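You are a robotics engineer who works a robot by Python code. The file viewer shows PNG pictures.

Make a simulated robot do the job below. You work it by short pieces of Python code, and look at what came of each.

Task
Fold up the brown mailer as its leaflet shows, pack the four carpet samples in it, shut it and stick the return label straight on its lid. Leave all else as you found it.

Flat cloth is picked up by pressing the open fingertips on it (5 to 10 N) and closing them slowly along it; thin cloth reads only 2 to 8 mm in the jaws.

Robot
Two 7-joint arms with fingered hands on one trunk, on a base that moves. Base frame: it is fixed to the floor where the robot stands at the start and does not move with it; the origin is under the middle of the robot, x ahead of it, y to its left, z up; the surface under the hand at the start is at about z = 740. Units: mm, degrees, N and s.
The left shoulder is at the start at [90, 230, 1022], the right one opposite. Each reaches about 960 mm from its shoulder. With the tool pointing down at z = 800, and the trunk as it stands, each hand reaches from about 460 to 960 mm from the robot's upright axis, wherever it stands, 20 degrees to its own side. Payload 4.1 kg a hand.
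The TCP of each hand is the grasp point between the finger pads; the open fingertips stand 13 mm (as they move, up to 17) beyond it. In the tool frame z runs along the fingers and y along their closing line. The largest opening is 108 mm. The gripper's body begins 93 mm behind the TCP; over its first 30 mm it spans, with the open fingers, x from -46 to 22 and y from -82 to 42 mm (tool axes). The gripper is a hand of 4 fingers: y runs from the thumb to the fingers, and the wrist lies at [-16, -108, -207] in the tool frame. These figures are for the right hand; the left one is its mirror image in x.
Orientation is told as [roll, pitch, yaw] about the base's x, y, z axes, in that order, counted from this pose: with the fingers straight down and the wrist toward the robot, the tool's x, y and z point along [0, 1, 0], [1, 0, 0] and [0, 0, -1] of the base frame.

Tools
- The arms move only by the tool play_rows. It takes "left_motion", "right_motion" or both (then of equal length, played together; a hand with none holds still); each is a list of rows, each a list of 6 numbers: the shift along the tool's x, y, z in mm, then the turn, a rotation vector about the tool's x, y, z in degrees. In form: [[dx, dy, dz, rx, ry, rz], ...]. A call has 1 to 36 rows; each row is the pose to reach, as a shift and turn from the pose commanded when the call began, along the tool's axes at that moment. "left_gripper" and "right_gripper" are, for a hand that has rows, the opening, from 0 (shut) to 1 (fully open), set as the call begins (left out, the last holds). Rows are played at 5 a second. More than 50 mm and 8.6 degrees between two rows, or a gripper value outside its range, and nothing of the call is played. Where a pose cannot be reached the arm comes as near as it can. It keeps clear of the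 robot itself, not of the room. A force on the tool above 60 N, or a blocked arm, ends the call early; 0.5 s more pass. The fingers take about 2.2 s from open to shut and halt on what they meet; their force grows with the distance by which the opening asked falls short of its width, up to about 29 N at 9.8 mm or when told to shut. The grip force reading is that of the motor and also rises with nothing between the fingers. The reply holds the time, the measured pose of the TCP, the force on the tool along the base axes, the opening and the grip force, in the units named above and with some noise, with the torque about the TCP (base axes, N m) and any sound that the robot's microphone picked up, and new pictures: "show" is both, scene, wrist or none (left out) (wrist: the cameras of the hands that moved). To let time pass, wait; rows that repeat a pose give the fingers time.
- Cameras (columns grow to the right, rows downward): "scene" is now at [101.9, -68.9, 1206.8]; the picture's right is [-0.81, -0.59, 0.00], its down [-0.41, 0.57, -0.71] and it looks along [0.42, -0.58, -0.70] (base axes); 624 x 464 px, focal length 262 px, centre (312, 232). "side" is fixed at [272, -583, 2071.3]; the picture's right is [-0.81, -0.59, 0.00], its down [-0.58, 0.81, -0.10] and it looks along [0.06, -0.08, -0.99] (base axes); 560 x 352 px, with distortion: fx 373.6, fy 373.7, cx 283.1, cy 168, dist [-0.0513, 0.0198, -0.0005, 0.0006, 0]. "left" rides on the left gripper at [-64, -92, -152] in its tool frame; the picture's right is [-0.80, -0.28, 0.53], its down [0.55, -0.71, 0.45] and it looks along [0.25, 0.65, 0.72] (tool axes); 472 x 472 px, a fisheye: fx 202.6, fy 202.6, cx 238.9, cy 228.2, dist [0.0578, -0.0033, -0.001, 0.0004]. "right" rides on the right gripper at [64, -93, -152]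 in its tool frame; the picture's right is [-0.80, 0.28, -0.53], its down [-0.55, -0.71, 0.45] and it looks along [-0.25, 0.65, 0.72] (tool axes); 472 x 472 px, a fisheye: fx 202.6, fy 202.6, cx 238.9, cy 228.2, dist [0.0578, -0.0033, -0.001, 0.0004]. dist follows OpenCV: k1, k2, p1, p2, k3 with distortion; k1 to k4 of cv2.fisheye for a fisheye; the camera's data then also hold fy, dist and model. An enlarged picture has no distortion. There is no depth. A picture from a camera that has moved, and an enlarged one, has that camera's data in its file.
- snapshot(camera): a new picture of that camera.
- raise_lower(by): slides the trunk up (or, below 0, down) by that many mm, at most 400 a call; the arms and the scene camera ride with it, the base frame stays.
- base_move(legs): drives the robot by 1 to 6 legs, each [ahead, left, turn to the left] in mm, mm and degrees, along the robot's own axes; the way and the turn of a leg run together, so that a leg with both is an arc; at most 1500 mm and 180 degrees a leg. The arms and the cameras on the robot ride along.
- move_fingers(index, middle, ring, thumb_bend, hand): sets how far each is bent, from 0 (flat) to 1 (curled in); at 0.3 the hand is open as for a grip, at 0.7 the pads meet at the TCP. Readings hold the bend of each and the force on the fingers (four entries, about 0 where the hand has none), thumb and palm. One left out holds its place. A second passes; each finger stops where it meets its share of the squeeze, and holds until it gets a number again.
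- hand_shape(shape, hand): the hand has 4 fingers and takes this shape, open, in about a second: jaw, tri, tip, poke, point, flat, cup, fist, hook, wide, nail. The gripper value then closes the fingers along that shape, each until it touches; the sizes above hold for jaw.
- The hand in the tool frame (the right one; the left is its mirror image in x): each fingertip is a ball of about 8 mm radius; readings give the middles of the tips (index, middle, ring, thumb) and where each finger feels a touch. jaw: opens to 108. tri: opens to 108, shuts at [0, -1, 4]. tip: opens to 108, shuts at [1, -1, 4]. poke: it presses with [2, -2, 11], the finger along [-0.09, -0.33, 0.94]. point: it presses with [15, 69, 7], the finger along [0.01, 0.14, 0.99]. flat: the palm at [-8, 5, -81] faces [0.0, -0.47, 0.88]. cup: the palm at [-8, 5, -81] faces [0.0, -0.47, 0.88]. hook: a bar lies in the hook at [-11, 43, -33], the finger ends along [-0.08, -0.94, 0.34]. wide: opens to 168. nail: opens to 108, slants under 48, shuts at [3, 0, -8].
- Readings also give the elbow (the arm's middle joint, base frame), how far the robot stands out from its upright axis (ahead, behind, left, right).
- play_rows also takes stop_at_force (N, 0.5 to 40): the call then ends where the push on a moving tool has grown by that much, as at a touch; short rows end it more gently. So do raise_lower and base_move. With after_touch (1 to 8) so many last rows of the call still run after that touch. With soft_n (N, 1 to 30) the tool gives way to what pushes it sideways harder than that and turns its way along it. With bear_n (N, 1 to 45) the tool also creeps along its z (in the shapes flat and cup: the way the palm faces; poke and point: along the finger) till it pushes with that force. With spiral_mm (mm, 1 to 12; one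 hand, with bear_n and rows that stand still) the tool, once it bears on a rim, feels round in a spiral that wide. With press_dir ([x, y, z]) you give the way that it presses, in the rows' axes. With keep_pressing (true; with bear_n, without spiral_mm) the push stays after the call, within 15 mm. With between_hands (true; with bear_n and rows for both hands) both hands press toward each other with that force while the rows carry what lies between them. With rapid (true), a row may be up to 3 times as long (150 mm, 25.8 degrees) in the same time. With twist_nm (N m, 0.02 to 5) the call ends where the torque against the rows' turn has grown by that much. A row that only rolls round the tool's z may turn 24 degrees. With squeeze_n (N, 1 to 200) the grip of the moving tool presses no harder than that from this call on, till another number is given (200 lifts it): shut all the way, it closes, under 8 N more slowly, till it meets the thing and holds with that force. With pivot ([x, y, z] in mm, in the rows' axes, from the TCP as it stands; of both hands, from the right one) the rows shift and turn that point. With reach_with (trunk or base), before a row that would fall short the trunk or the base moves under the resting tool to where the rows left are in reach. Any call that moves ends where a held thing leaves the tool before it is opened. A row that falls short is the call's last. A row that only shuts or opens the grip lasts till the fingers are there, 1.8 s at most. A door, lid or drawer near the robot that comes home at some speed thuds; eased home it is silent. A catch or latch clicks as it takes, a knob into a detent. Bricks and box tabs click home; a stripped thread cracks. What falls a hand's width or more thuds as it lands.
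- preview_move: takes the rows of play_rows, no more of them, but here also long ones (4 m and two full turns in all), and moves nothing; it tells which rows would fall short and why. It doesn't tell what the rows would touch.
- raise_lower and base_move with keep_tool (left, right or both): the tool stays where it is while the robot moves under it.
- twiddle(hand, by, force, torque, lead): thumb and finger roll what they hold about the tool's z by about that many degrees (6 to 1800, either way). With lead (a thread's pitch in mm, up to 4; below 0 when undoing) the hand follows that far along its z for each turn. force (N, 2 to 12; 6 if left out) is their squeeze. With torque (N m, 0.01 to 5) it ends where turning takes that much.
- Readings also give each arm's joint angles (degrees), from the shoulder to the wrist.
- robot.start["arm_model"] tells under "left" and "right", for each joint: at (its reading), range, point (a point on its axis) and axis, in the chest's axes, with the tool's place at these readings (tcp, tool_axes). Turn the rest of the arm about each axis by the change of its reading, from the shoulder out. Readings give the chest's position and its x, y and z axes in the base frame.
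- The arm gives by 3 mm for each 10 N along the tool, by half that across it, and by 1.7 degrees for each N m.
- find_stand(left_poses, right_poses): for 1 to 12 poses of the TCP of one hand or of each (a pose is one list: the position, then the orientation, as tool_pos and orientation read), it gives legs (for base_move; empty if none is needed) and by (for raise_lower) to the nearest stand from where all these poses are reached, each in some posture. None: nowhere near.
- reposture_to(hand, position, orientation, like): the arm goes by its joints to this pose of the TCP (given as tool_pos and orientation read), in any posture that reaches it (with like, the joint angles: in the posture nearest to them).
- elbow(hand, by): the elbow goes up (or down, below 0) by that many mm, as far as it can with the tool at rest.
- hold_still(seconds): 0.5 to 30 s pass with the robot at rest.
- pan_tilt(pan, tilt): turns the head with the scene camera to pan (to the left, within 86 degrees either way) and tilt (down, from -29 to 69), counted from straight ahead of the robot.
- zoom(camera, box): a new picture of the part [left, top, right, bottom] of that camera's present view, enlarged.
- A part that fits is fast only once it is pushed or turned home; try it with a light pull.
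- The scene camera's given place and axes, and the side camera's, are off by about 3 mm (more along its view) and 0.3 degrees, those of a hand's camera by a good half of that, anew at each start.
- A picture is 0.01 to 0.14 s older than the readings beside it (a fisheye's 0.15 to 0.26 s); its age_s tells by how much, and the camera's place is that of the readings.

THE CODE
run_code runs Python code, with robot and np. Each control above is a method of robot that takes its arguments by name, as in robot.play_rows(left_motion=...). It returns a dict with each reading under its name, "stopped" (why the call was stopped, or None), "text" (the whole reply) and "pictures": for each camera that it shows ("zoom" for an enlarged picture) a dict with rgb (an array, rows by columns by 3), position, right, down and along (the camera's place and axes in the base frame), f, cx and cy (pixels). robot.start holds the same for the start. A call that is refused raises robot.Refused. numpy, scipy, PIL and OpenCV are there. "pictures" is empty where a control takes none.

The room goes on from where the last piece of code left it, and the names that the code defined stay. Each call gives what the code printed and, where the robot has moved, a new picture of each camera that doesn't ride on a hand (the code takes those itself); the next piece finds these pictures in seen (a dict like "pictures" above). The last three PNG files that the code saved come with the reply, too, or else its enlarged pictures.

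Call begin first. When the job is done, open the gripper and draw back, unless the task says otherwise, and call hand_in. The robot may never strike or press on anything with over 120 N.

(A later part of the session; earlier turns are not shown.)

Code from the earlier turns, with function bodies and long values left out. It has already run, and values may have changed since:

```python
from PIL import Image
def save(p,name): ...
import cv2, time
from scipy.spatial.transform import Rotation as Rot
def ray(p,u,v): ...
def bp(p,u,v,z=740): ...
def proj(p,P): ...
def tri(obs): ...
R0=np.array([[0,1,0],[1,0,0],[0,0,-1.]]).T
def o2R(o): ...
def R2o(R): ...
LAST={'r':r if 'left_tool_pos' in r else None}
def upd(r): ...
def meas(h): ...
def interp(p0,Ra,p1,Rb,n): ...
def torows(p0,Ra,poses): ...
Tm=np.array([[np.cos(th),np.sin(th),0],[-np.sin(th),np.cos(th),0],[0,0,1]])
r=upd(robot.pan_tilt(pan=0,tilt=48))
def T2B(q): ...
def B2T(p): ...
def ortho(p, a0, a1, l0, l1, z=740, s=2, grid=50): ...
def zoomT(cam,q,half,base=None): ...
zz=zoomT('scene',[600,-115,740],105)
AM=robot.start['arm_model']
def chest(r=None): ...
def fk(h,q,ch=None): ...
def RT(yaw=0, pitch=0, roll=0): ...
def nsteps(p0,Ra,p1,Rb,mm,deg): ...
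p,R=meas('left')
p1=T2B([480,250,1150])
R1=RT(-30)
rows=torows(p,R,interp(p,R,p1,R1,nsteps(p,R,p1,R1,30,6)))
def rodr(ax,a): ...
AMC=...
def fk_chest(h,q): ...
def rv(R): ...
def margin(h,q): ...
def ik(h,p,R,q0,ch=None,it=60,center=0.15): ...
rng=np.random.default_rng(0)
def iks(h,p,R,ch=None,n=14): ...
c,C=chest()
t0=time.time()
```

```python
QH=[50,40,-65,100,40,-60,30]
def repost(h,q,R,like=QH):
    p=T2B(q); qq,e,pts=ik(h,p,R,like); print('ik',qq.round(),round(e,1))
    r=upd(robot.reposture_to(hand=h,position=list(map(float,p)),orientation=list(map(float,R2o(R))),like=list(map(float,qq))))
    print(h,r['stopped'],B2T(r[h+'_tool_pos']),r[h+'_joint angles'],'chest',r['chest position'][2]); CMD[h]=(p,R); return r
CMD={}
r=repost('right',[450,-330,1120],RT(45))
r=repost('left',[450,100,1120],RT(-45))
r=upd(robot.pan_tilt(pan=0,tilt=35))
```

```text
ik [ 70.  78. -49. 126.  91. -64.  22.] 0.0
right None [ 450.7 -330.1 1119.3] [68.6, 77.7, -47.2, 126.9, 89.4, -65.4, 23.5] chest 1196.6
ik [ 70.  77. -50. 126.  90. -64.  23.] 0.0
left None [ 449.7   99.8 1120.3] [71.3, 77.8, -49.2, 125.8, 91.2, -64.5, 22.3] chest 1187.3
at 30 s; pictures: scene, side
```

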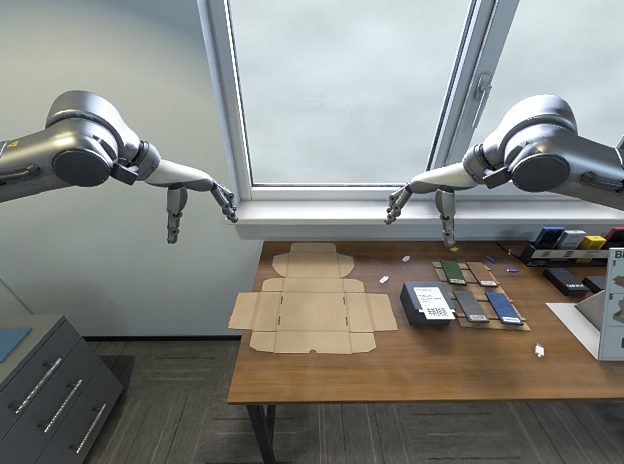

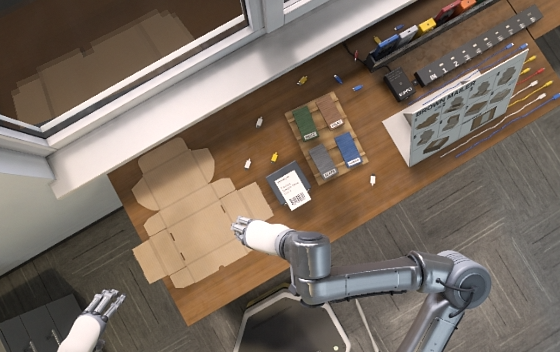

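```python
def status(r=None,hs=('left','right')):
    r=r or LAST['r']
    for h in hs:
        print(h[0].upper(),B2T(r[h+'_tool_pos']),'F',B2T(r[h+'_force']),'w',r[h+'_width'],'ff',r[h+'_finger forces'],'q',np.round(r[h+'_joint angles']).astype(int).tolist())
    if r.get('stopped'): print('STOPPED',r['stopped'])
    for k in r:
        if 'sound' in k or 'heard' in k: print(k,r[k])
KNOWN=set(LAST['r'].keys())
def extra(r):
    for line in r['text'].split('\n'):
        k=line.split(':')[0]
        if k not in KNOWN: print('  >>',line[:300])
def play(L=None,R=None,quiet=False,**kw):
    # L,R lists of (pos_base,Rot) poses
    seq={h:s for h,s in(('left',L),('right',R)) if s is not None}
    n=max(len(s) for s in seq.values())
    for h in seq: seq[h]=list(seq[h])+[seq[h][-1]]*(n-len(seq[h]))
    for i in range(0,n,36):
        args={h+'_motion':torows(*CMD[h],seq[h][i:i+36]) for h in seq}
        r=upd(robot.play_rows(**args,**kw)); extra(r)
        for h in seq:
            tgt=seq[h][i:i+36][-1]; m=meas(h)
            if r['stopped'] or 'bear_n' in kw or 'soft_n' in kw: CMD[h]=m
            else:
                CMD[h]=tgt
                if np.linalg.norm(m[0]-tgt[0])>5: print('  !! off target',h,B2T(m[0]-tgt[0]))
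        if r['stopped']: print('STOPPED:',r['stopped']); break
    if not quiet: status(r,tuple(seq))
    return r
def path(h,way,mm=20,deg=5,start=None):
    # way: list of (q_T, R or None)
    p,R=start or CMD[h]; out=[]
    for q,R1 in way:
        R1=R if R1 is None else R1; p1=p if q is None else T2B(q)
        out+=interp(p,R,p1,R1,nsteps(p,R,p1,R1,mm,deg)); p,R=p1,R1
    return out
def go(h,way,mm=25,deg=6,**kw):
    if isinstance(way,tuple): way=[way]
    return play(**{h[0].upper():path(h,way,mm,deg)},**kw)
def grip(h,g,n=1,**kw): return play(**{h[0].upper():[CMD[h]]*n,h+'_gripper':g},**kw)
go('right',([430,-130,1150],RT(90,0,0)))
tiles=[]
def handpic(label):
    p,R=meas('right'); zz=zoomT('scene',B2T(p+R@np.array([0,0,-70])),105)
    # resample on plane x_tool=0
    s=1.4; Y,Z=np.meshgrid(np.arange(150,-170,-1/s),np.arange(-220,30,1/s))
    Pts=p+np.stack([np.zeros(Y.size),Y.ravel(),Z.ravel()],1)@R.T
    uv=proj(zz,Pts).reshape(*Y.shape,2).astype(np.float32)
    im=cv2.remap(np.ascontiguousarray(zz['rgb']),uv[...,0],uv[...,1],cv2.INTER_CUBIC)
    for y in range(-150,151,50):
        for z_ in range(-200,1,50): cv2.drawMarker(im,(int((150-y)*s),int((z_+220)*s)),(255,0,0) if (y,z_)==(0,0) else (255,255,0),cv2.MARKER_CROSS,7,1)
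    cv2.putText(im,label,(5,18),0,0.6,(255,0,0),2); tiles.append(im); print(label,LAST['r']['right_fingertips'],LAST['r']['right_bend'],LAST['r']['right_width'])
# make the profile face the camera
cam=np.array(robot.snapshot(camera='scene')['pictures']['scene']['position']); print(B2T(cam))
go('right',([430,-150,1220],RT(90,0,-0)))
handpic('jaw')
grip('right',0.0,3); handpic('jaw shut')
grip('right',1.0,3)
for sh in('poke','point','flat','nail'):
    upd(robot.hand_shape(shape=sh,hand='right'))
    if sh=='nail': grip('right',0.3,3)
    handpic(sh)
Image.fromarray(np.vstack([np.hstack(tiles[:3]),np.hstack(tiles[3:])])).save('a.png')
```

```text
>> right joints allow a turn about the tool's z of: [210.0, -160.0]
R [ 431.  -128.  1149.9] F [-0.9  0.   0.3] w 107.7 ff [0.0, 0.0, 0.1, 0.0, 0.0, 0.0] q [83, 49, -48, 110, 108, -74, -9]
[  13.6 -113.5 1414.5]
  >> right joints allow a turn about the tool's z of: [220.0, -140.0]
R [ 428.7 -147.6 1219. ] F [-0.7  1.7  0.7] w 107.7 ff [0.0, 0.1, 0.0, 0.0, 0.1, 0.1] q [88, 51, -44, 106, 114, -80, -10]
jaw [[8.6, 61.5, 4.2], [-9.9, 62.6, 3.9], [-27.3, 61.9, -1.0], [-6.4, -61.0, 1.0]] [0.3, 0.3, 0.3, 0.3] 107.7
  >> left_mean force: [0.06, -0.01, 0.02]
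  >> right_mean force: [-0.11, 0.0, 0.05]
  >> right joints allow a turn about the tool's z of: [220.0, -140.0]
R [ 429.7 -146.5 1218.1] F [-0.4  0.5 -0.3] w 0.0 ff [0.0, 0.0, 0.0, 0.1, 0.0, 0.0] q [88, 51, -44, 106, 114, -80, -10]
jaw shut [[10.1, 5.1, 4.8], [-11.0, -3.7, 0.0], [-27.2, 3.6, 0.5], [3.1, 1.0, 1.4]] [0.69, 0.74, 0.71, 0.74] 0.0
  >> left_mean force: [0.02, 0.11, 0.05]
  >> right_mean force: [0.08, -0.07, -0.25]
  >> right joints allow a turn about the tool's z of: [220.0, -140.0]
R [ 429.7 -146.5 1218.1] F [ 0.8 -1.  -0.1] w 104.5 ff [0.0, 0.1, 0.0, 0.1, 0.0, 0.1] q [88, 51, -44, 106, 114, -80, -10]
poke [[2.3, 3.5, 5.0], [-9.4, -3.8, -45.6], [-27.0, -7.8, -52.7], [6.3, -0.8, -44.1]] [0.68, 0.9, 0.91, 1.0] 0.0
point [[14.1, 66.3, 1.9], [-9.7, -8.8, -59.5], [-26.8, -11.7, -61.0], [11.7, 35.5, -28.1]] [0.26, 0.98, 0.96, 0.95] 0.0
flat [[12.4, 99.5, -19.7], [-11.8, 106.7, -12.5], [-35.1, 97.1, -17.0], [14.1, 52.6, -28.7]] [0.03, 0.05, 0.06, 0.74] 0.0
  >> left_mean force: [-0.02, 0.19, -0.08]
  >> right_mean force: [0.08, 0.06, -0.09]
  >> right joints allow a turn about the tool's z of: [220.0, -140.0]
R [ 429.7 -146.5 1218.1] F [-1.   0.2  0.3] w 32.2 ff [0.0, 0.0, 0.0, 0.1, 0.1, 0.0] q [88, 51, -44, 106, 114, -80, -10]
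nail [[0.9, 23.7, -8.5], [-10.1, -4.0, -51.4], [-27.5, -8.1, -60.6], [-1.0, -24.6, -7.8]] [0.66, 0.93, 0.95, 0.28] 32.2
at 47 s; pictures: scene, side, a.png
```

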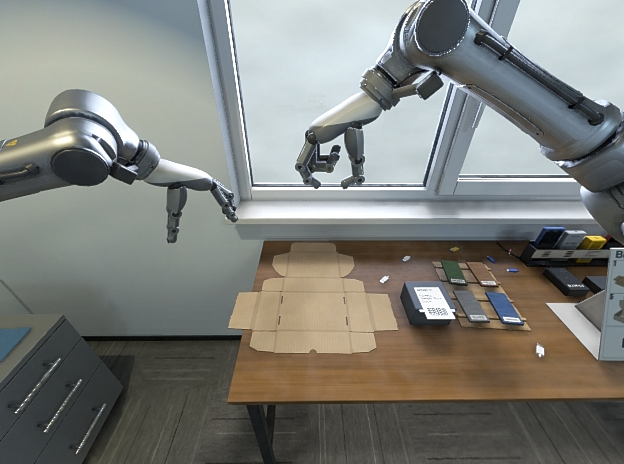

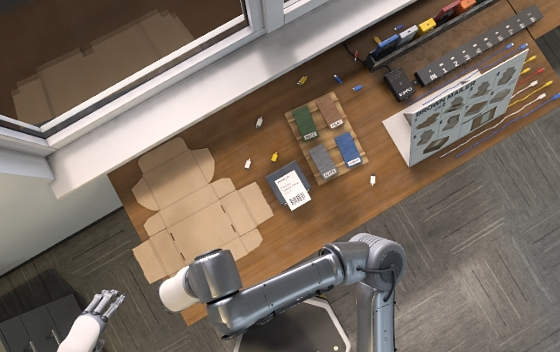

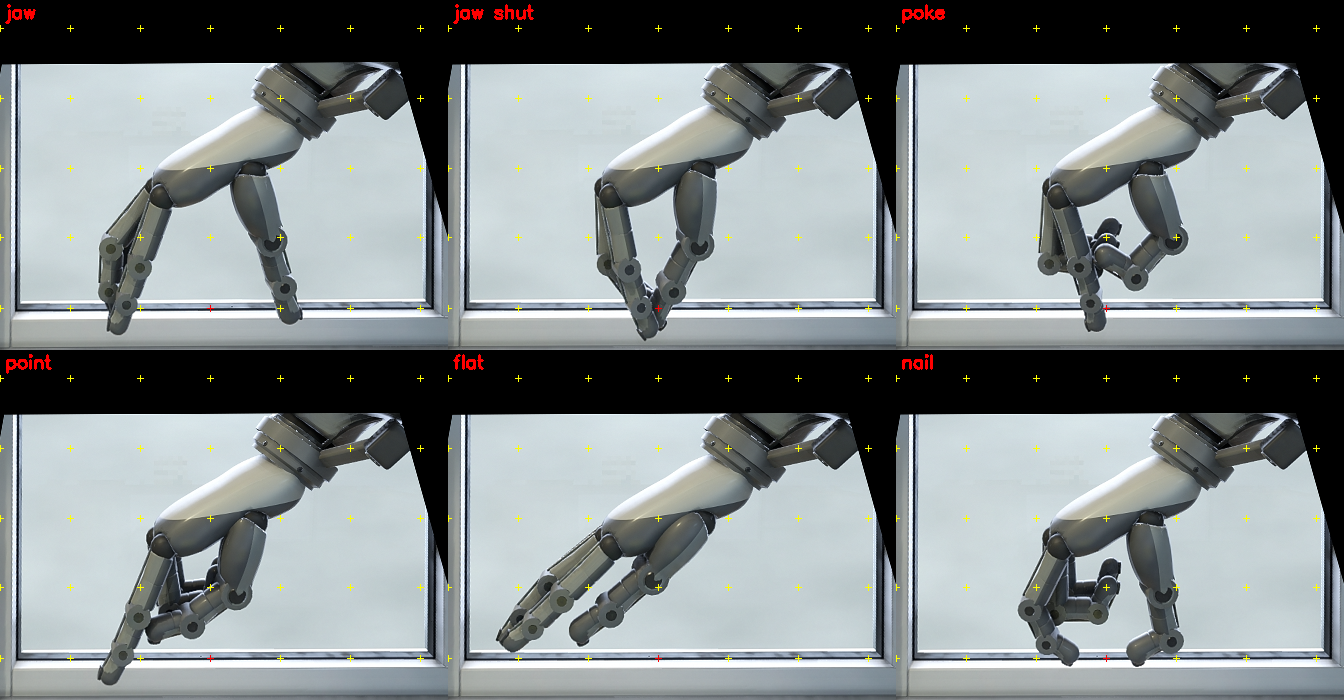

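```python
KNOWN|={"left_mean force","right_mean force","right joints allow a turn about the tool's z of","left joints allow a turn about the tool's z of"}
upd(robot.hand_shape(shape='jaw',hand='right'))
go('right',([540,-117,830],RT(80)))
go('left',([430,200,1000],RT(-45)))
go('right',([540,-117,768],RT(80)),mm=12)
r=go('right',([540,-117,745],None),mm=1.5,stop_at_force=3)
print(r['right_fingertips']); print([l for l in r['text'].split('\n') if 'touch' in l])
r=upd(robot.pan_tilt(pan=0,tilt=52))
w=robot.snapshot(camera='right')['pictures']['right']; save(w,'a.png')
```

```text
R [ 540.9 -119.2  830.3] F [0.6 0.3 0.7] w 103.6 ff [0.1, 0.1, 0.0, 0.1, 0.1, 0.1] q [62, 34, -64, 88, 83, -55, -22]
L [ 428.7  201.1 1001.1] F [ 0.  -0.1  0. ] w 108.0 ff [0.2, 0.0, 0.1, 0.0, 0.0, 0.0] q [52, 89, -51, 127, 88, -48, 8]
R [ 538.5 -118.   769.5] F [0.3 0.7 0.5] w 103.6 ff [0.0, 0.0, 0.1, 0.1, 0.0, 0.0] q [58, 30, -65, 82, 81, -51, -27]
  >> right_touch: [-, [-13.0, 63.8, 13.2], -, -]
  >> stopped in row 11 (right hand): the force on the tool changed by as much as was asked; the commanded pose now lies on the row's line, as far along as the tool got
STOPPED: stopped in row 11 (right hand): the force on the tool changed by as much as was asked; the commanded pose now lies on the row's line, as far along as the tool got
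R [ 540.5 -117.6  756.2] F [-0.7 -1.2  1.4] w 103.7 ff [0.0, 1.9, 0.1, 0.1, 0.0, 0.0] q [58, 30, -66, 80, 82, -50, -28]
STOPPED stopped in row 11 (right hand): the force on the tool changed by as much as was asked; the commanded pose now lies on the row's line, as far along as the tool got
[[7.5, 61.1, 3.2], [-9.6, 61.2, 3.8], [-27.0, 62.4, 0.8], [-6.9, -61.6, 2.0]]
['right_touch: [-, [-13.0, 63.8, 13.2], -, -]']
at 60 s; pictures: scene, side, a.png
```

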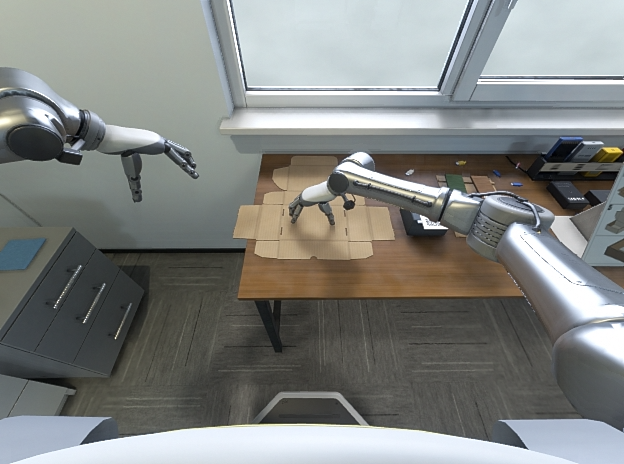

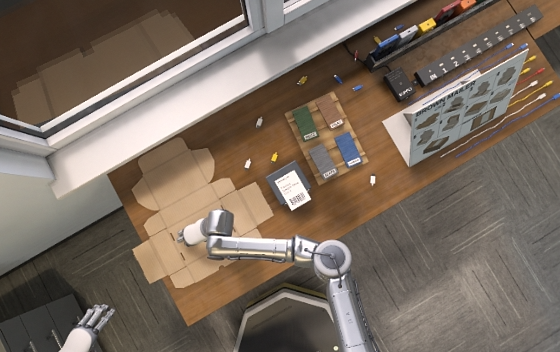

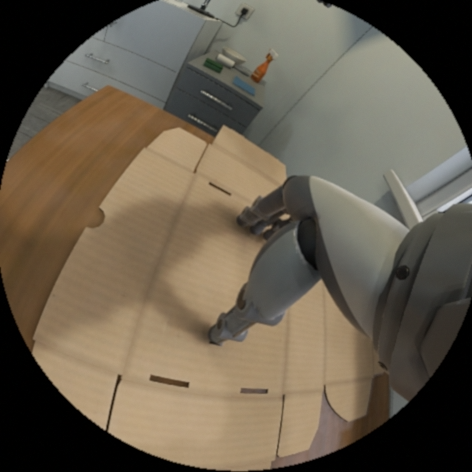

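```python
save(robot.zoom(camera='right',box=[80,330,320,470])['pictures']['zoom'],'b.png')
CMD['right']=(CMD['right'][0],RT(80))
r=play(R=[CMD['right']]*5,bear_n=5)
q=B2T(CMD['right'][0]); 
r=go('right',(q+[-150,75,0],RT(80)),mm=7,bear_n=5)
r=upd(robot.pan_tilt(pan=5,tilt=55))
zz=zoomT('scene',[450,-40,740],140); save(zz,'a.png')
```

```text
>> right_touch: [-, [-12.3, 63.2, 11.8], -, -]
R [ 541.5 -116.3  756.1] F [-1.2 -1.   4.2] w 103.9 ff [0.0, 4.1, 0.1, 0.1, 0.1, 0.0] q [58, 30, -66, 80, 82, -49, -29]
  >> right_touch: [-, [-9.7, 63.5, 11.8], -, -]
R [392.7 -43.1 754.8] F [ 2.4 -0.5  5.8] w 103.6 ff [0.0, 7.4, 0.0, 0.0, 0.1, 0.1] q [49, 29, -71, 106, 52, -53, 4]
at 68 s; pictures: scene, side, b.png, a.png
```

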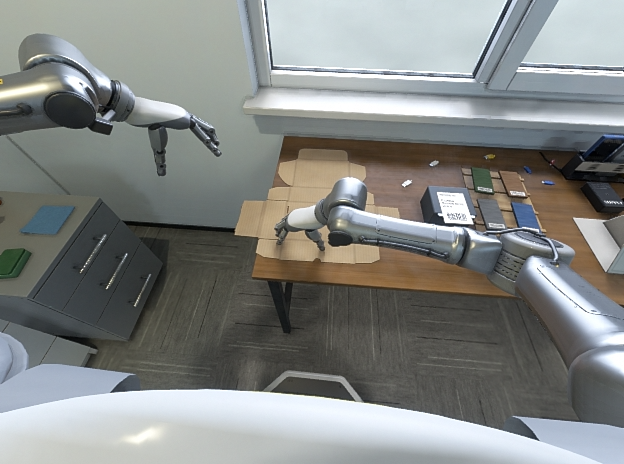

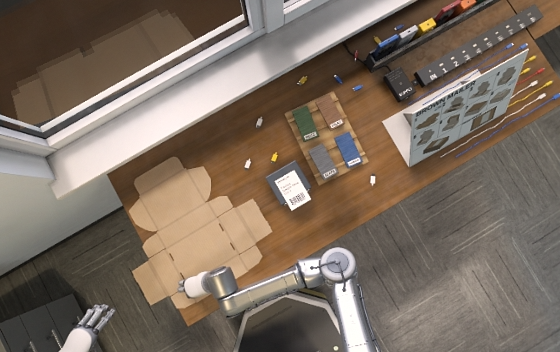

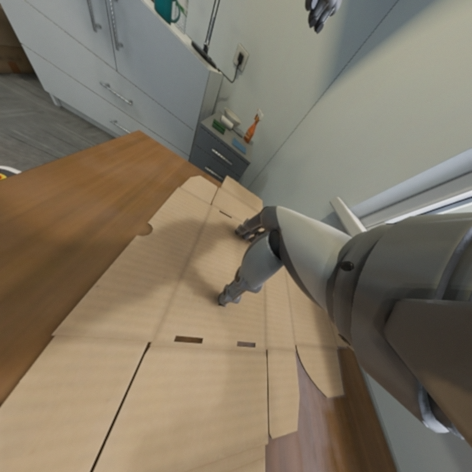

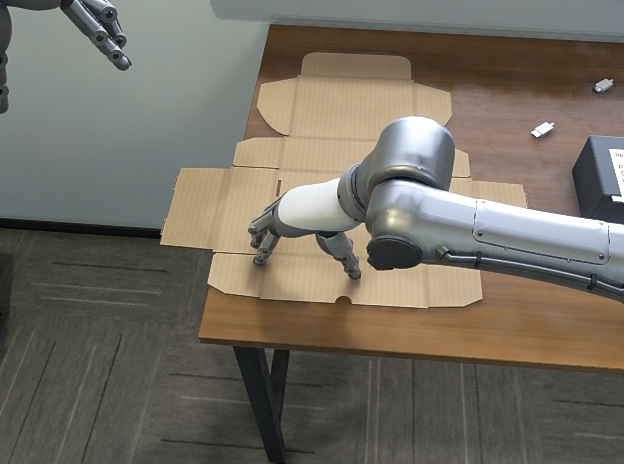

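```python
q=B2T(CMD['right'][0])
go('right',[(q+[0,0,60],None),([400,-330,950],RT(50))])
r=upd(robot.pan_tilt(pan=3,tilt=52))
zz=zoomT('scene',[530,-90,740],125)
Image.fromarray(ortho(zz,270,850,-400,220,743,s=1.5)).save('a.png')
def RF(zdir,ydir):
    z=np.array(zdir,float);z/=np.linalg.norm(z);y=np.array(ydir,float);y-=z*(y@z);y/=np.linalg.norm(y)
    return Tm.T@np.stack([np.cross(y,z),y,z],1)
def chk(h,poses,q0=None,ch=None,verbose=True):
    q=np.array(LAST['r'][h+'_joint angles']) if q0 is None else q0; out=[]
    for p,R in poses:
        q,e,pts=ik(h,p,R,q,ch,it=20,center=0.05); out.append((margin(h,q),e,q,pts))
    if verbose: print(h,'min margin',round(min(o[0] for o in out)),'max err',round(max(o[1] for o in out),1),'end q',q.round(),'elbow',B2T(pts[3]).round(),'wrist',B2T(pts[5]).round())
    return out
c,C=chest()
for cz in (900,1000,1100,1190):
  for yaw in (-90,-60,-45):
    y=np.radians(yaw); R=RF([np.cos(y),np.sin(y),0],[0,0,1])
    print(cz,yaw,end=' ');chk('left',path('left',[([480,220,745],R),([480,140,745],R),([400,190,745],R)]),ch=(np.array([c[0],c[1],cz]),C))
```

```text
R [ 400.2 -327.5  952.6] F [ 0.3 -0.5 -0.4] w 104.1 ff [0.0, 0.0, 0.1, 0.1, 0.1, 0.0] q [43, 74, -46, 136, 69, -57, 21]
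900 -90 left min margin 7 max err 0.0 end q [  22.   18.   36.   85.  140. -100.  -52.] elbow [111. 254. 579.] wrist [416. 397. 637.]
900 -60 left min margin 27 max err 0.0 end q [  9.  11.  39. 108. 129. -75. -61.] elbow [ 25. 217. 536.] wrist [311. 377. 637.]
900 -45 left min margin 20 max err 0.0 end q [  2.   7.  36. 118. 123. -62. -67.] elbow [-20. 193. 524.] wrist [265. 348. 637.]
1000 -90 left min margin 0 max err 53.1 end q [  21.   19.   33.   69.  138. -110.  -65.] elbow [106. 258. 678.] wrist [416. 397. 637.]
1000 -60 left min margin 22 max err 0.0 end q [  7.  10.  38.  94. 131. -86. -74.] elbow [ 13. 207. 631.] wrist [311. 377. 637.]
1000 -45 left min margin 17 max err 0.0 end q [  1.   4.  38. 104. 127. -73. -80.] elbow [-28. 171. 620.] wrist [265. 348. 637.]
1100 -90 left min margin 0 max err 134.1 end q [  42.   31.   12.    5.  134. -115. -104.] elbow [221. 296. 889.] wrist [414. 407. 629.]
1100 -60 left min margin 13 max err 0.0 end q [  9.  10.  39.  74. 129. -98. -87.] elbow [ 29. 208. 735.] wrist [311. 377. 637.]
1100 -45 left min margin 16 max err 0.0 end q [  4.   3.  41.  85. 127. -86. -93.] elbow [-13. 165. 721.] wrist [265. 348. 637.]
1190 -90 left min margin 0 max err 117.6 end q [  37.   29.   57.    4.   89. -115. -109.] elbow [185. 308. 950.] wrist [355. 405. 667.]
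1190 -60 left min margin 0 max err 93.9 end q [  35.   31.   61.    2.   90. -115. -132.] elbow [172. 325. 951.] wrist [333. 423. 663.]
1190 -45 left min margin 9 max err 0.4 end q [ 10.  37. -51.  56.  27.  88.  18.] elbow [ 26. 335. 879.] wrist [265. 348. 637.]
at 72 s; pictures: scene, side, a.png
```

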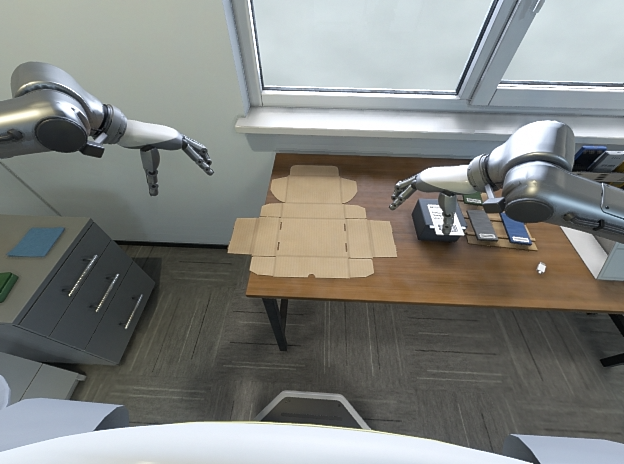

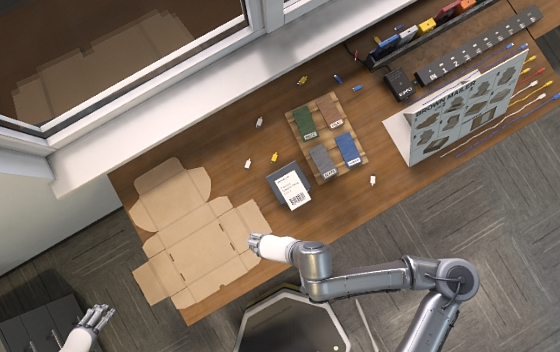

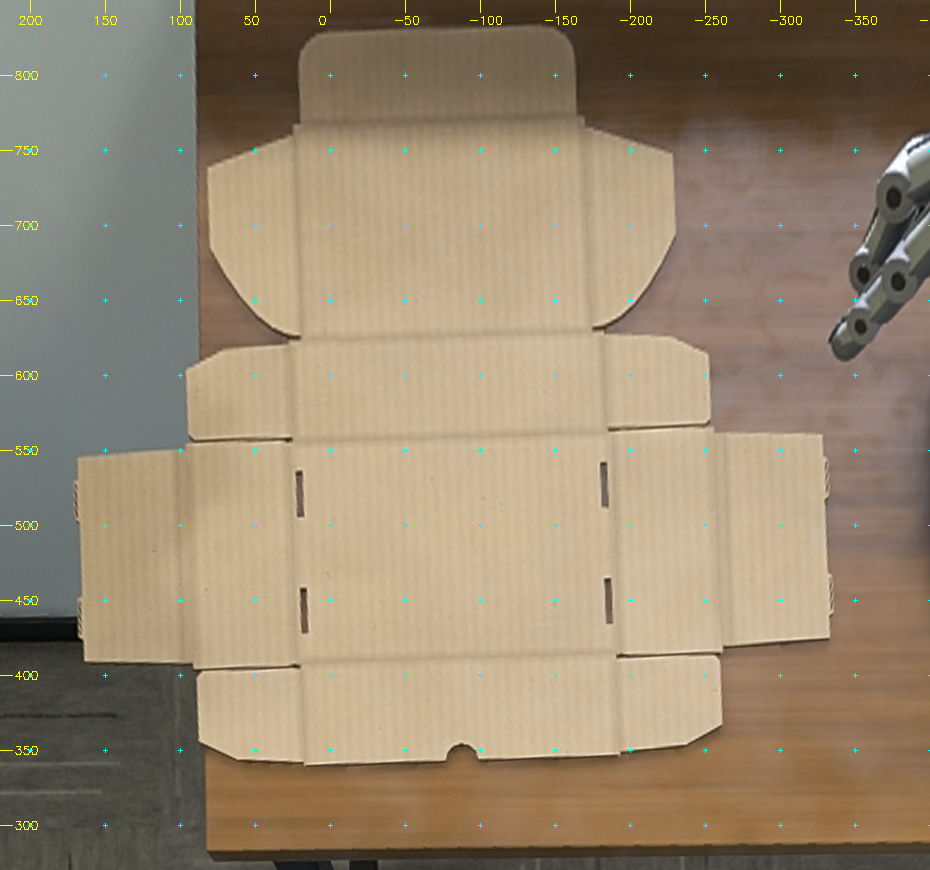

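```python
def tips(h,r=None):
    r=r or LAST['r']; p=np.array(r[h+'_tool_pos']);R=o2R(r[h+'_orientation']); return np.array([B2T(p+R@np.array(t)) for t in r[h+'_fingertips']])
def touch(r=None):
    r=r or LAST['r']; return {h:r.get(h+'_touch') for h in('left','right') if r.get(h+'_touch') is not None}
def align2(ta,tb,A,B,lean=(0,0,-1)):
    # pose that puts the tool-frame line ta->tb along A->B (table frame), mid on mid, tool z as near to lean as can be
    ta,tb,A,B=[np.array(v,float) for v in(ta,tb,A,B)]
    def fr(d,z):
        d=d/np.linalg.norm(d); z=np.array(z,float); z=z-d*(d@z); z/=np.linalg.norm(z); return np.stack([d,z,np.cross(d,z)],1)
    Rt=fr(B-A,lean)@fr(tb-ta,[0,0,1]).T
    return (A+B)/2-Rt@((ta+tb)/2),Tm.T@Rt
r=upd(robot.base_move(legs=[[0,120,0]])); print(r['stopped'],B2T([*r['robot x, y, heading'][:2],0]),r['robot x, y, heading'])
for h in CMD: CMD[h]=meas(h)
r=upd(robot.hand_shape(shape='tip',hand='right')); grip('right',1.0,2); ft=np.array(LAST['r']['right_fingertips']); print(ft)
q,Rr=align2(ft[3],ft[0],[497,-331-20,750],[590,-252-20,750]); print(q,R2o(Tm@Rr))
go('right',[(q+[0,0,80],Rr),(q+[0,0,10],Rr)])
r=go('right',(q+[0,0,-10],Rr),mm=1.2,stop_at_force=2); print(tips('right'))
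w=robot.snapshot(camera='right')['pictures']['right']; save(w,'a.png')
```

```text
None [-131.2    6.7    0. ] [-115.9, 61.9, -24.9]
R [ 400.1 -204.1  951.6] F [-1.5  0.8 -1. ] w 102.0 ff [0.0, 0.0, 0.0, 0.0, 0.0, 0.1] q [43, 74, -46, 136, 69, -58, 21]
[[  1.2  56.    5.3]
 [ -9.8  -4.  -50.8]
 [-26.6  -8.6 -59.4]
 [ -6.9 -61.6   2. ]]
[ 544.  -307.6  753.7] [ 0.1 -1.6 36.4]
R [ 543.6 -308.4  765.6] F [-1.3 -0.4 -1. ] w 102.0 ff [0.1, 0.0, 0.0, 0.0, 0.0, 0.0] q [36, 59, -51, 96, 64, -41, 4]
  >> right_touch: [-, -, -, [-8.2, -61.7, 8.8]]
  >> stopped in row 14 (right hand): the force on the tool changed by as much as was asked; the commanded pose now lies on the row's line, as far along as the tool got
STOPPED: stopped in row 14 (right hand): the force on the tool changed by as much as was asked; the commanded pose now lies on the row's line, as far along as the tool got
R [ 543.4 -308.6  750. ] F [-0.7 -0.2  0.8] w 102.0 ff [0.1, 0.0, 0.1, 0.0, 1.0, 0.0] q [36, 58, -52, 94, 63, -40, 4]
STOPPED stopped in row 14 (right hand): the force on the tool changed by as much as was asked; the commanded pose now lies on the row's line, as far along as the tool got
[[ 588.1 -275.5  746.1]
 [ 545.  -319.9  800.6]
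 [ 551.2 -336.3  809. ]
 [ 497.7 -351.1  747.2]]
at 82 s; pictures: scene, side, a.png
```

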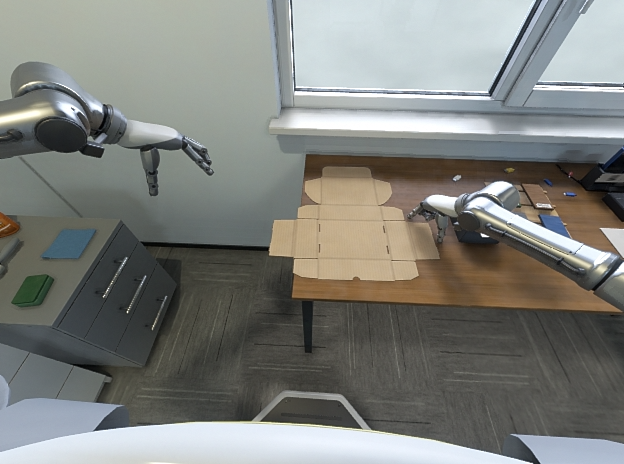

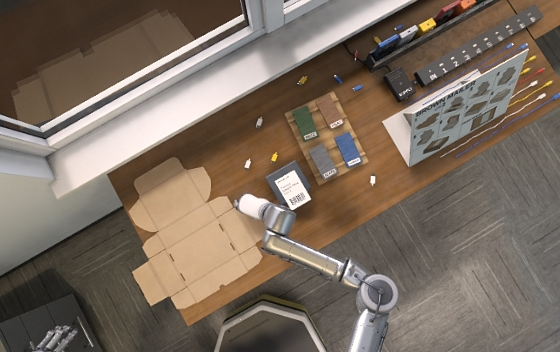

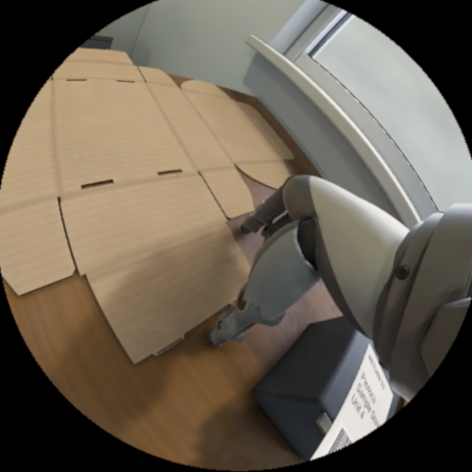

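```python
q=B2T(CMD['right'][0]); q[2]=750.3
r=go('right',[(q,Rr),(q+[0,120,0],Rr)],mm=5)
go('right',[(q+[0,110,30],Rr),([430,-280,950],RT(50))])
zz=zoomT('scene',[540,20,740],125)
Image.fromarray(ortho(zz,270,860,-280,320,743,s=1.5)).save('a.png')
```

```text
>> right_touch: [-, -, -, [-3.3, -55.0, 7.5]]
R [ 543.7 -186.7  753.1] F [-0.6 -1.5 -0.3] w 97.6 ff [0.0, 0.0, 0.0, 0.0, 0.7, 0.0] q [37, 47, -53, 98, 46, -48, 19]
R [ 430.  -276.   948.8] F [-0.3  0.6 -0.5] w 101.9 ff [0.0, 0.1, 0.0, 0.1, 0.0, 0.1] q [39, 80, -41, 127, 80, -52, 6]
at 91 s; pictures: scene, side, a.png
```

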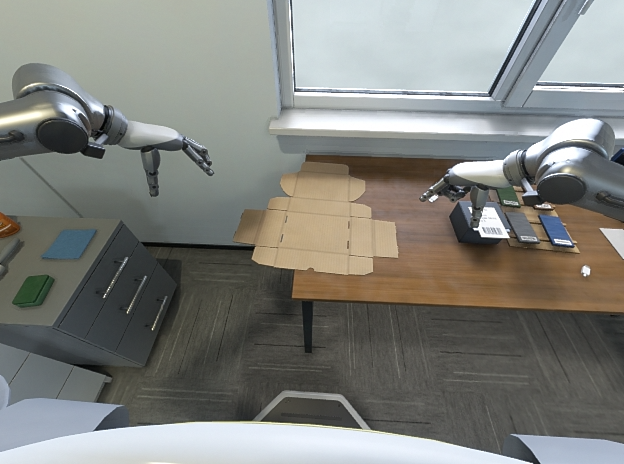

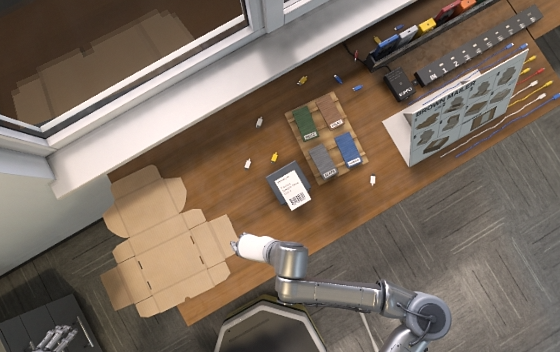

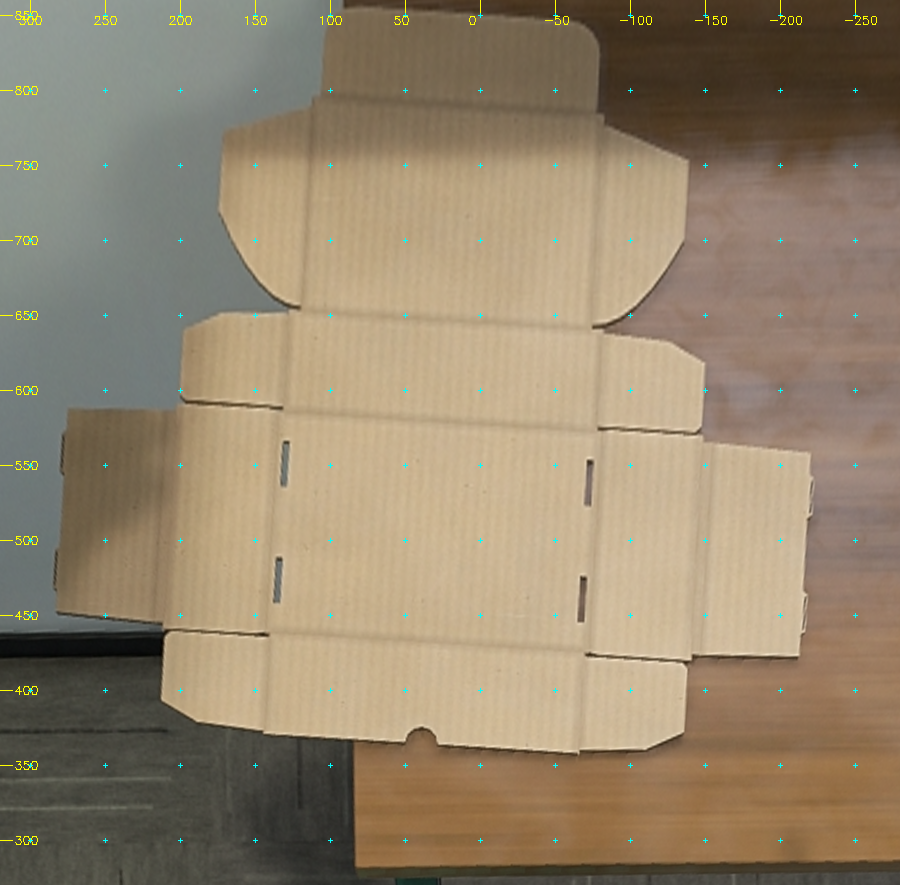

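```python
BOX=dict(a=505.8,l=31.0,psi=-3.5,z=741.3)
ANG=dict(front=0,back=0,eFL=0,eFR=0,eBL=0,eBR=0,lid=0,tuck=0,dL=0,dR=0,sL=0,sR=0,pL=0,pR=0,iL=0,iR=0)
def Rz(d): return rodr(np.array([0,0,1.]),np.radians(d))
def X2T(x,box=None):
    b=box or BOX; return np.array(x,float)@Rz(b['psi']).T+np.array([b['a'],b['l'],b['z']])
def T2X(q,box=None):
    b=box or BOX; return (np.array(q,float)-np.array([b['a'],b['l'],b['z']]))@Rz(b['psi'])
def XD(d): return Rz(BOX['psi'])@np.array(d,float)
def panels(ang=None):
    A=dict(ANG); A.update(ang or {}); P={}
    def child(name,o,u,v,n,ang,poly):
        a=np.radians(ang); u2=u*np.cos(a)+n*np.sin(a); n2=n*np.cos(a)-u*np.sin(a); P[name]=(o,u2,v,n2,np.array(poly,float)); return u2,n2
    ex,ey,ez=np.eye(3)
    P['base']=(np.zeros(3),ex,ey,ez,np.array([[-74,-108],[74,-108],[74,108],[-74,108.]]))
    ear=[[0,3],[66,3],[69,6],[69,50],[45,61],[0,66]]
    for nm,s,k in(('front',-1,'F'),('back',1,'B')):
        o=ex*74*s; u,n=child(nm,o,ex*s,ey,ez,A[nm],[[0,-105.5],[68,-105.5],[68,105.5],[0,105.5]])
        for t,j in((1,'L'),(-1,'R')): child('e'+k+j,o+ey*105.5*t,ey*t,u,n,A['e'+k+j],ear)
        if s==1:
            o2=o+u*68; u2,n2=child('lid',o2,u,ey,n,A['lid'],[[0,-97],[143,-97],[143,97],[0,97]])
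            child('tuck',o2+u2*143,u2,ey,n2,A['tuck'],[[0,-92.5],[45,-92.5],[56,-87],[60,-76],[60,76],[56,87],[45,92.5],[0,92.5]])
            for t,j in((1,'L'),(-1,'R')): child('d'+j,o2+ey*97*t,ey*t,u2,n2,A['d'+j],[[0,2],[15,5],[35,22],[58,62],[58,117],[0,137]])
    for t,j in((1,'L'),(-1,'R')):
        o=ey*108*t; u,n=child('s'+j,o,ey*t,ex,ez,A['s'+j],[[0,-76],[68,-76],[68,76],[0,76]])
        o=o+u*68; u,n=child('p'+j,o,u,ex,n,A['p'+j],[[0,-72],[7,-72],[7,72],[0,72]])
        o=o+u*7; u,n=child('i'+j,o,u,ex,n,A['i'+j],[[0,-72],[66,-69],[66,69],[0,72]])
    return P
def poly3(pn): o,u,v,n,pl=pn; return o+pl[:,:1]*u+pl[:,1:]*v
def overlay(p,ang=None,box=None,only=None,scale=1.5,pts=None):
    im=cv2.resize(np.ascontiguousarray(p['rgb']),None,fx=scale,fy=scale,interpolation=cv2.INTER_CUBIC)
    for k,pn in panels(ang).items():
        if only and k not in only: continue
        V=poly3(pn); V=np.vstack([np.linspace(V[i],V[(i+1)%len(V)],6) for i in range(len(V))])
        uv=(proj(p,X2T(V,box)@Tm)+0.5)*scale-0.5
        cv2.polylines(im,[np.round(uv*8).astype(np.int32)],True,(255,0,0),1,cv2.LINE_AA,3)
    if pts is not None:
        for uv in (proj(p,np.array(pts)@Tm)+0.5)*scale: cv2.drawMarker(im,tuple(map(int,uv)),(0,255,0),cv2.MARKER_CROSS,9,1)
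    return im
def handsph(h,ft):
    sg=1 if h=='right' else -1; ft=np.array(ft,float)*[sg,1,1]; S=[]
    def cap(a,b,r,nm,r2=None,n=6):
        for t in np.linspace(0,1,n): S.append((nm,np.array(a)*(1-t)+np.array(b)*t,r+((r2 or r)-r)*t))
    for x in(7,-10,-28): cap((x,-50,-120),(x,25,-86),17,'palm')
    cap((-16,-62,-146),(-16,-108,-207),32,'wrist',52)
    cap((64,-100,-160),(10,-100,-190),24,'cam',12,3)
    for i,(K,l1,l2,sgn,nm) in enumerate([((9,35,-82),52,39,1,'index'),((-10,39,-85),53,40,1,'middle'),((-28,35,-82),52,39,1,'ring'),((-3,-28,-97),54,50,-1,'thumb')]):
        K=np.array(K,float); d=ft[i]-K; D=min(np.linalg.norm(d),l1+l2-0.01); e=d/np.linalg.norm(d)
        nrm=np.array([0,e[2],-e[1]])*sgn; nrm/=np.linalg.norm(nrm)
        x=(l1*l1-l2*l2+D*D)/(2*D); J=K+e*x+nrm*np.sqrt(max(l1*l1-x*x,0))
        cap(K,J,10 if i<3 else 15,nm+'1',10); cap(J,ft[i],9.5,nm+'2',7.5)
    return [s[0] for s in S],np.array([s[1] for s in S])*[sg,1,1],np.array([s[2] for s in S])
def pdist(pn,Q):
    o,u,v,n,pl=pn; W=Q-o; xy=np.stack([W@u,W@v],1); h=W@n
    a=pl;b=np.roll(pl,-1,0);e=b-a
    t=np.clip(((xy[:,None]-a)*e).sum(2)/(e*e).sum(1),0,1); de=np.linalg.norm(xy[:,None]-(a+t[...,None]*e),axis=2).min(1)
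    cr=e[:,0]*(xy[:,None,1]-a[:,1])-e[:,1]*(xy[:,None,0]-a[:,0]); ins=(cr>=0).all(1)|(cr<=0).all(1)
    return np.hypot(np.where(ins,0,de),h)-1.3
def boxd(Q,lo,hi): 
    d=np.maximum(np.array(lo)-Q,Q-np.array(hi)); return np.linalg.norm(np.maximum(d,0),axis=1)+np.minimum(d.max(1),0)
OBST={'table':([284,-1600,712],[905,86,740]),'sill':([900,-1500,825],[1100,240,860])}
def clear(h,q,R,ft,ang=None,lim=6,other=None):
    nm,S,rad=handsph(h,ft); Q=np.array(q)+S@(Tm@R).T; Xq=T2X(Q); out={}
    D={k:pdist(pn,Xq)-rad for k,pn in panels(ang).items()}
    for k,(lo,hi) in OBST.items(): D[k]=boxd(Q,lo,hi)-rad
    if other is not None:
        h2,q2,R2,ft2=other; n2,S2,r2=handsph(h2,ft2); Q2=np.array(q2)+S2@(Tm@R2).T
        D['OTHER']=(np.linalg.norm(Q[:,None]-Q2,axis=2)-r2).min(1)-rad-10
    for k,d in D.items():
        for i in np.argsort(d):
            if d[i]<lim and (k,nm[i]) not in out: out[(k,nm[i])]=int(round(d[i]))
    return ' '.join(f'{k[0]}/{k[1]}:{v}' for k,v in out.items())
def RX(yaw=0,pitch=0,roll=0): return RT(yaw+BOX['psi'],pitch,roll)
def tcp_for(tipT,R,tip): return np.array(tipT,float)-Tm@R@np.array(tip,float)
def cur(h): return (h,B2T(CMD[h][0]),CMD[h][1],LAST['r'][h+'_fingertips'])
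Image.fromarray(overlay(zz)).save('a.png')
upd(robot.hand_shape(shape='point',hand='left')); ftL=np.array(LAST['r']['left_fingertips']); print(ftL)
# front wall plan. pitch<0 swings the fingers forward
def wallpt(name,r,v,off,ang):
    o,u,vv,n,pl=panels(ang)[name]; return X2T(o+u*r+vv*v+n*off)
def frontpose(phi,r=54):
    pit=np.interp(phi,[0,40,90,130],[-48,-48,-32,-15]); R=RX(np.interp(phi,[0,90],[-45,-35]),pit)
    return tcp_for(wallpt('front',r,82,-9.3,{'front':phi}),R,ftL[0]),R
for phi in(-20,0,15,30,60,90,110,130):
    q,R=frontpose(phi); print(phi,q,clear('left',q,R,ftL,{'front':max(phi,0)}))
c,C=chest()
for cz in (1000,1100,1190):
    chk('left',path('left',[frontpose(p) for p in(-20,0,30,60,90,130)]),ch=(np.array([c[0],c[1],cz]),C))
```

```text
[[-14.4  69.4  -1.3]
 [ 11.4  -8.  -54.6]
 [ 26.8 -10.8 -61.1]
 [-10.6  36.4 -28.9]]
-20 [370.1 163.9 661.6] front/index1:-7 front/index2:-7 eFL/index1:-7 eFL/index2:-6
0 [363.7 164.3 679.6] front/index2:-10 front/index1:4 eFL/index2:0 eFL/index1:5 eFL/ring1:6
15 [361.9 163.7 693.8] front/index2:-8 front/index1:3 eFL/index2:0 eFL/index1:5
30 [363.8 162.9 707.8] front/index2:-4 front/index1:5 eFL/index2:2
60 [373.5 164.3 736.4] front/index2:0
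90 [391.1 165.4 757.4] front/index2:0
110 [406.2 167.3 766.4] front/index2:0
130 [421.2 168.5 769.4] front/index2:0
left min margin 5 max err 0.0 end q [ 43.  69. -57. 137.  34. -49.  50.] elbow [138. 575. 920.] wrist [308. 280. 941.]
left min margin 9 max err 0.0 end q [ 27.  58. -51. 130.  25. -48.  40.] elbow [101. 549. 915.] wrist [308. 280. 941.]
left min margin 14 max err 0.0 end q [ 15.  46. -45. 120.  23. -44.  25.] elbow [ 53. 505. 923.] wrist [308. 280. 941.]
at 94 s; pictures: scene, side, a.png
```

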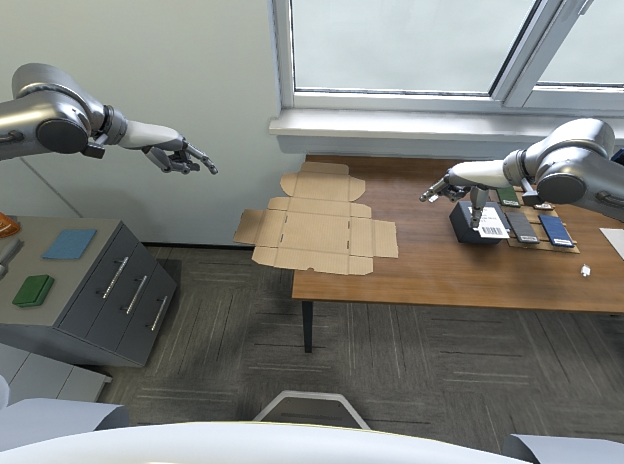

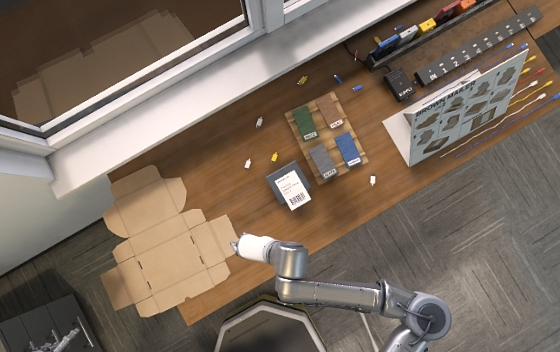

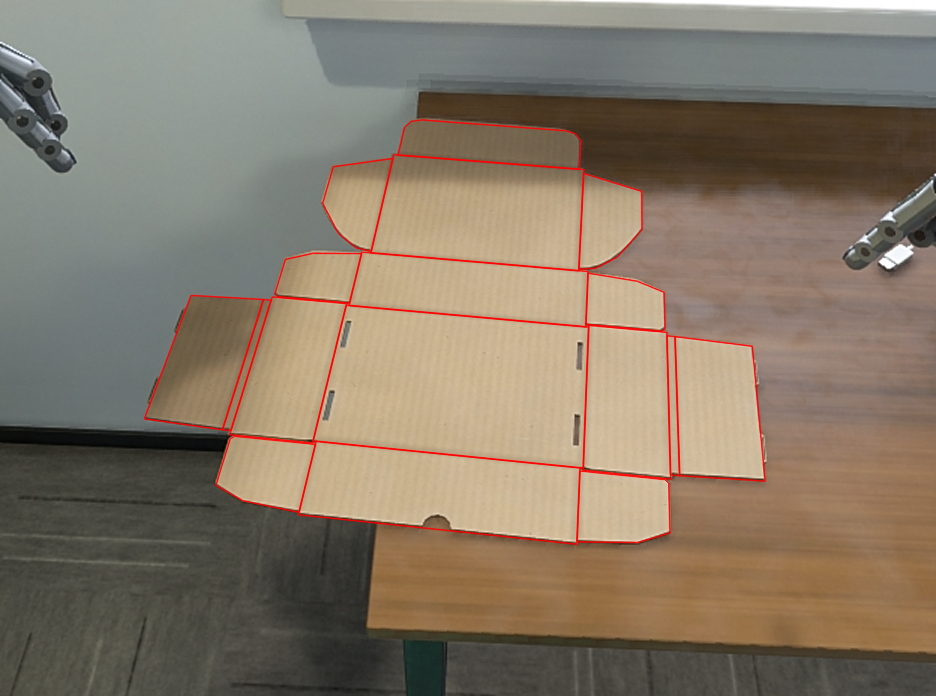

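```python
def sync():
    upd(robot.hold_still(seconds=0.5))
    for h in CMD: CMD[h]=meas(h)
r=upd(robot.base_move(legs=[[-80,30,0]])); print(r['stopped'],B2T([*r['robot x, y, heading'][:2],0]))
upd(robot.raise_lower(by=-40)); sync()
ftR=np.array(LAST['r']['right_fingertips'])
qh,Rh=align2(ftR[3],ftR[0],X2T([0,-85,8.5]),X2T([22,30,8.5]))
print(qh,clear('right',qh,Rh,ftR,{'front':130}))
go('right',[(qh+[0,0,80],Rh),(qh+[0,0,6],Rh)])
r=play(R=[CMD['right']]*8,bear_n=8,keep_pressing=True)
q0,Rq=frontpose(-25)
go('left',[(q0+XD([-60,70,150]),Rq),(q0+XD([-40,40,0]),Rq),(q0,Rq)])
r=upd(robot.pan_tilt(pan=3,tilt=42))
zz=zoomT('scene',[480,60,760],110); Image.fromarray(overlay(zz,pts=np.vstack([tips('left'),tips('right')]))).save('a.png'); status()
```

```text
None [-212.8   39.1    0. ]
[512.    4.2 752.3] base/index2:0 base/thumb2:0 table/index2:2 table/thumb2:2
R [514.2   3.4 758.8] F [-0.6  1.   0.2] w 101.9 ff [0.1, 0.0, 0.0, 0.0, 0.0, 0.0] q [58, 30, -57, 75, 80, -55, -27]
  >> right_still pressing with: 8
  >> right_touch: [[0.4, 62.5, 9.0], -, -, [-7.3, -61.5, 8.3]]
R [514.1   3.2 750.5] F [0.5 1.  7.1] w 102.6 ff [1.8, 0.2, 0.0, 0.1, 5.8, 0.0] q [58, 29, -57, 74, 80, -55, -28]
  >> right_still pressing with: 8
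  >> right_touch: [[3.6, 58.0, 11.4], -, -, [-4.6, -64.7, 8.7]]
L [372.5 163.7 656.4] F [ 0.3  0.3 -0.5] w 103.6 ff [0.0, 0.0, 0.0, 0.1, 0.1, 0.1] q [14, 40, -54, 91, 29, 17, 7]
L [372.7 164.  656.4] F [-0.1 -0.6 -0.1] w 103.6 ff [0.0, 0.0, 0.0, 0.0, 0.0, 0.1] q [14, 40, -54, 91, 29, 17, 7]
R [514.2   3.6 753. ] F [0.1 1.7 7.6] w 95.3 ff [5.0, 0.0, 0.1, 0.0, 2.7, 0.0] q [58, 29, -57, 74, 80, -55, -28]
at 111 s; pictures: scene, side, a.png
```

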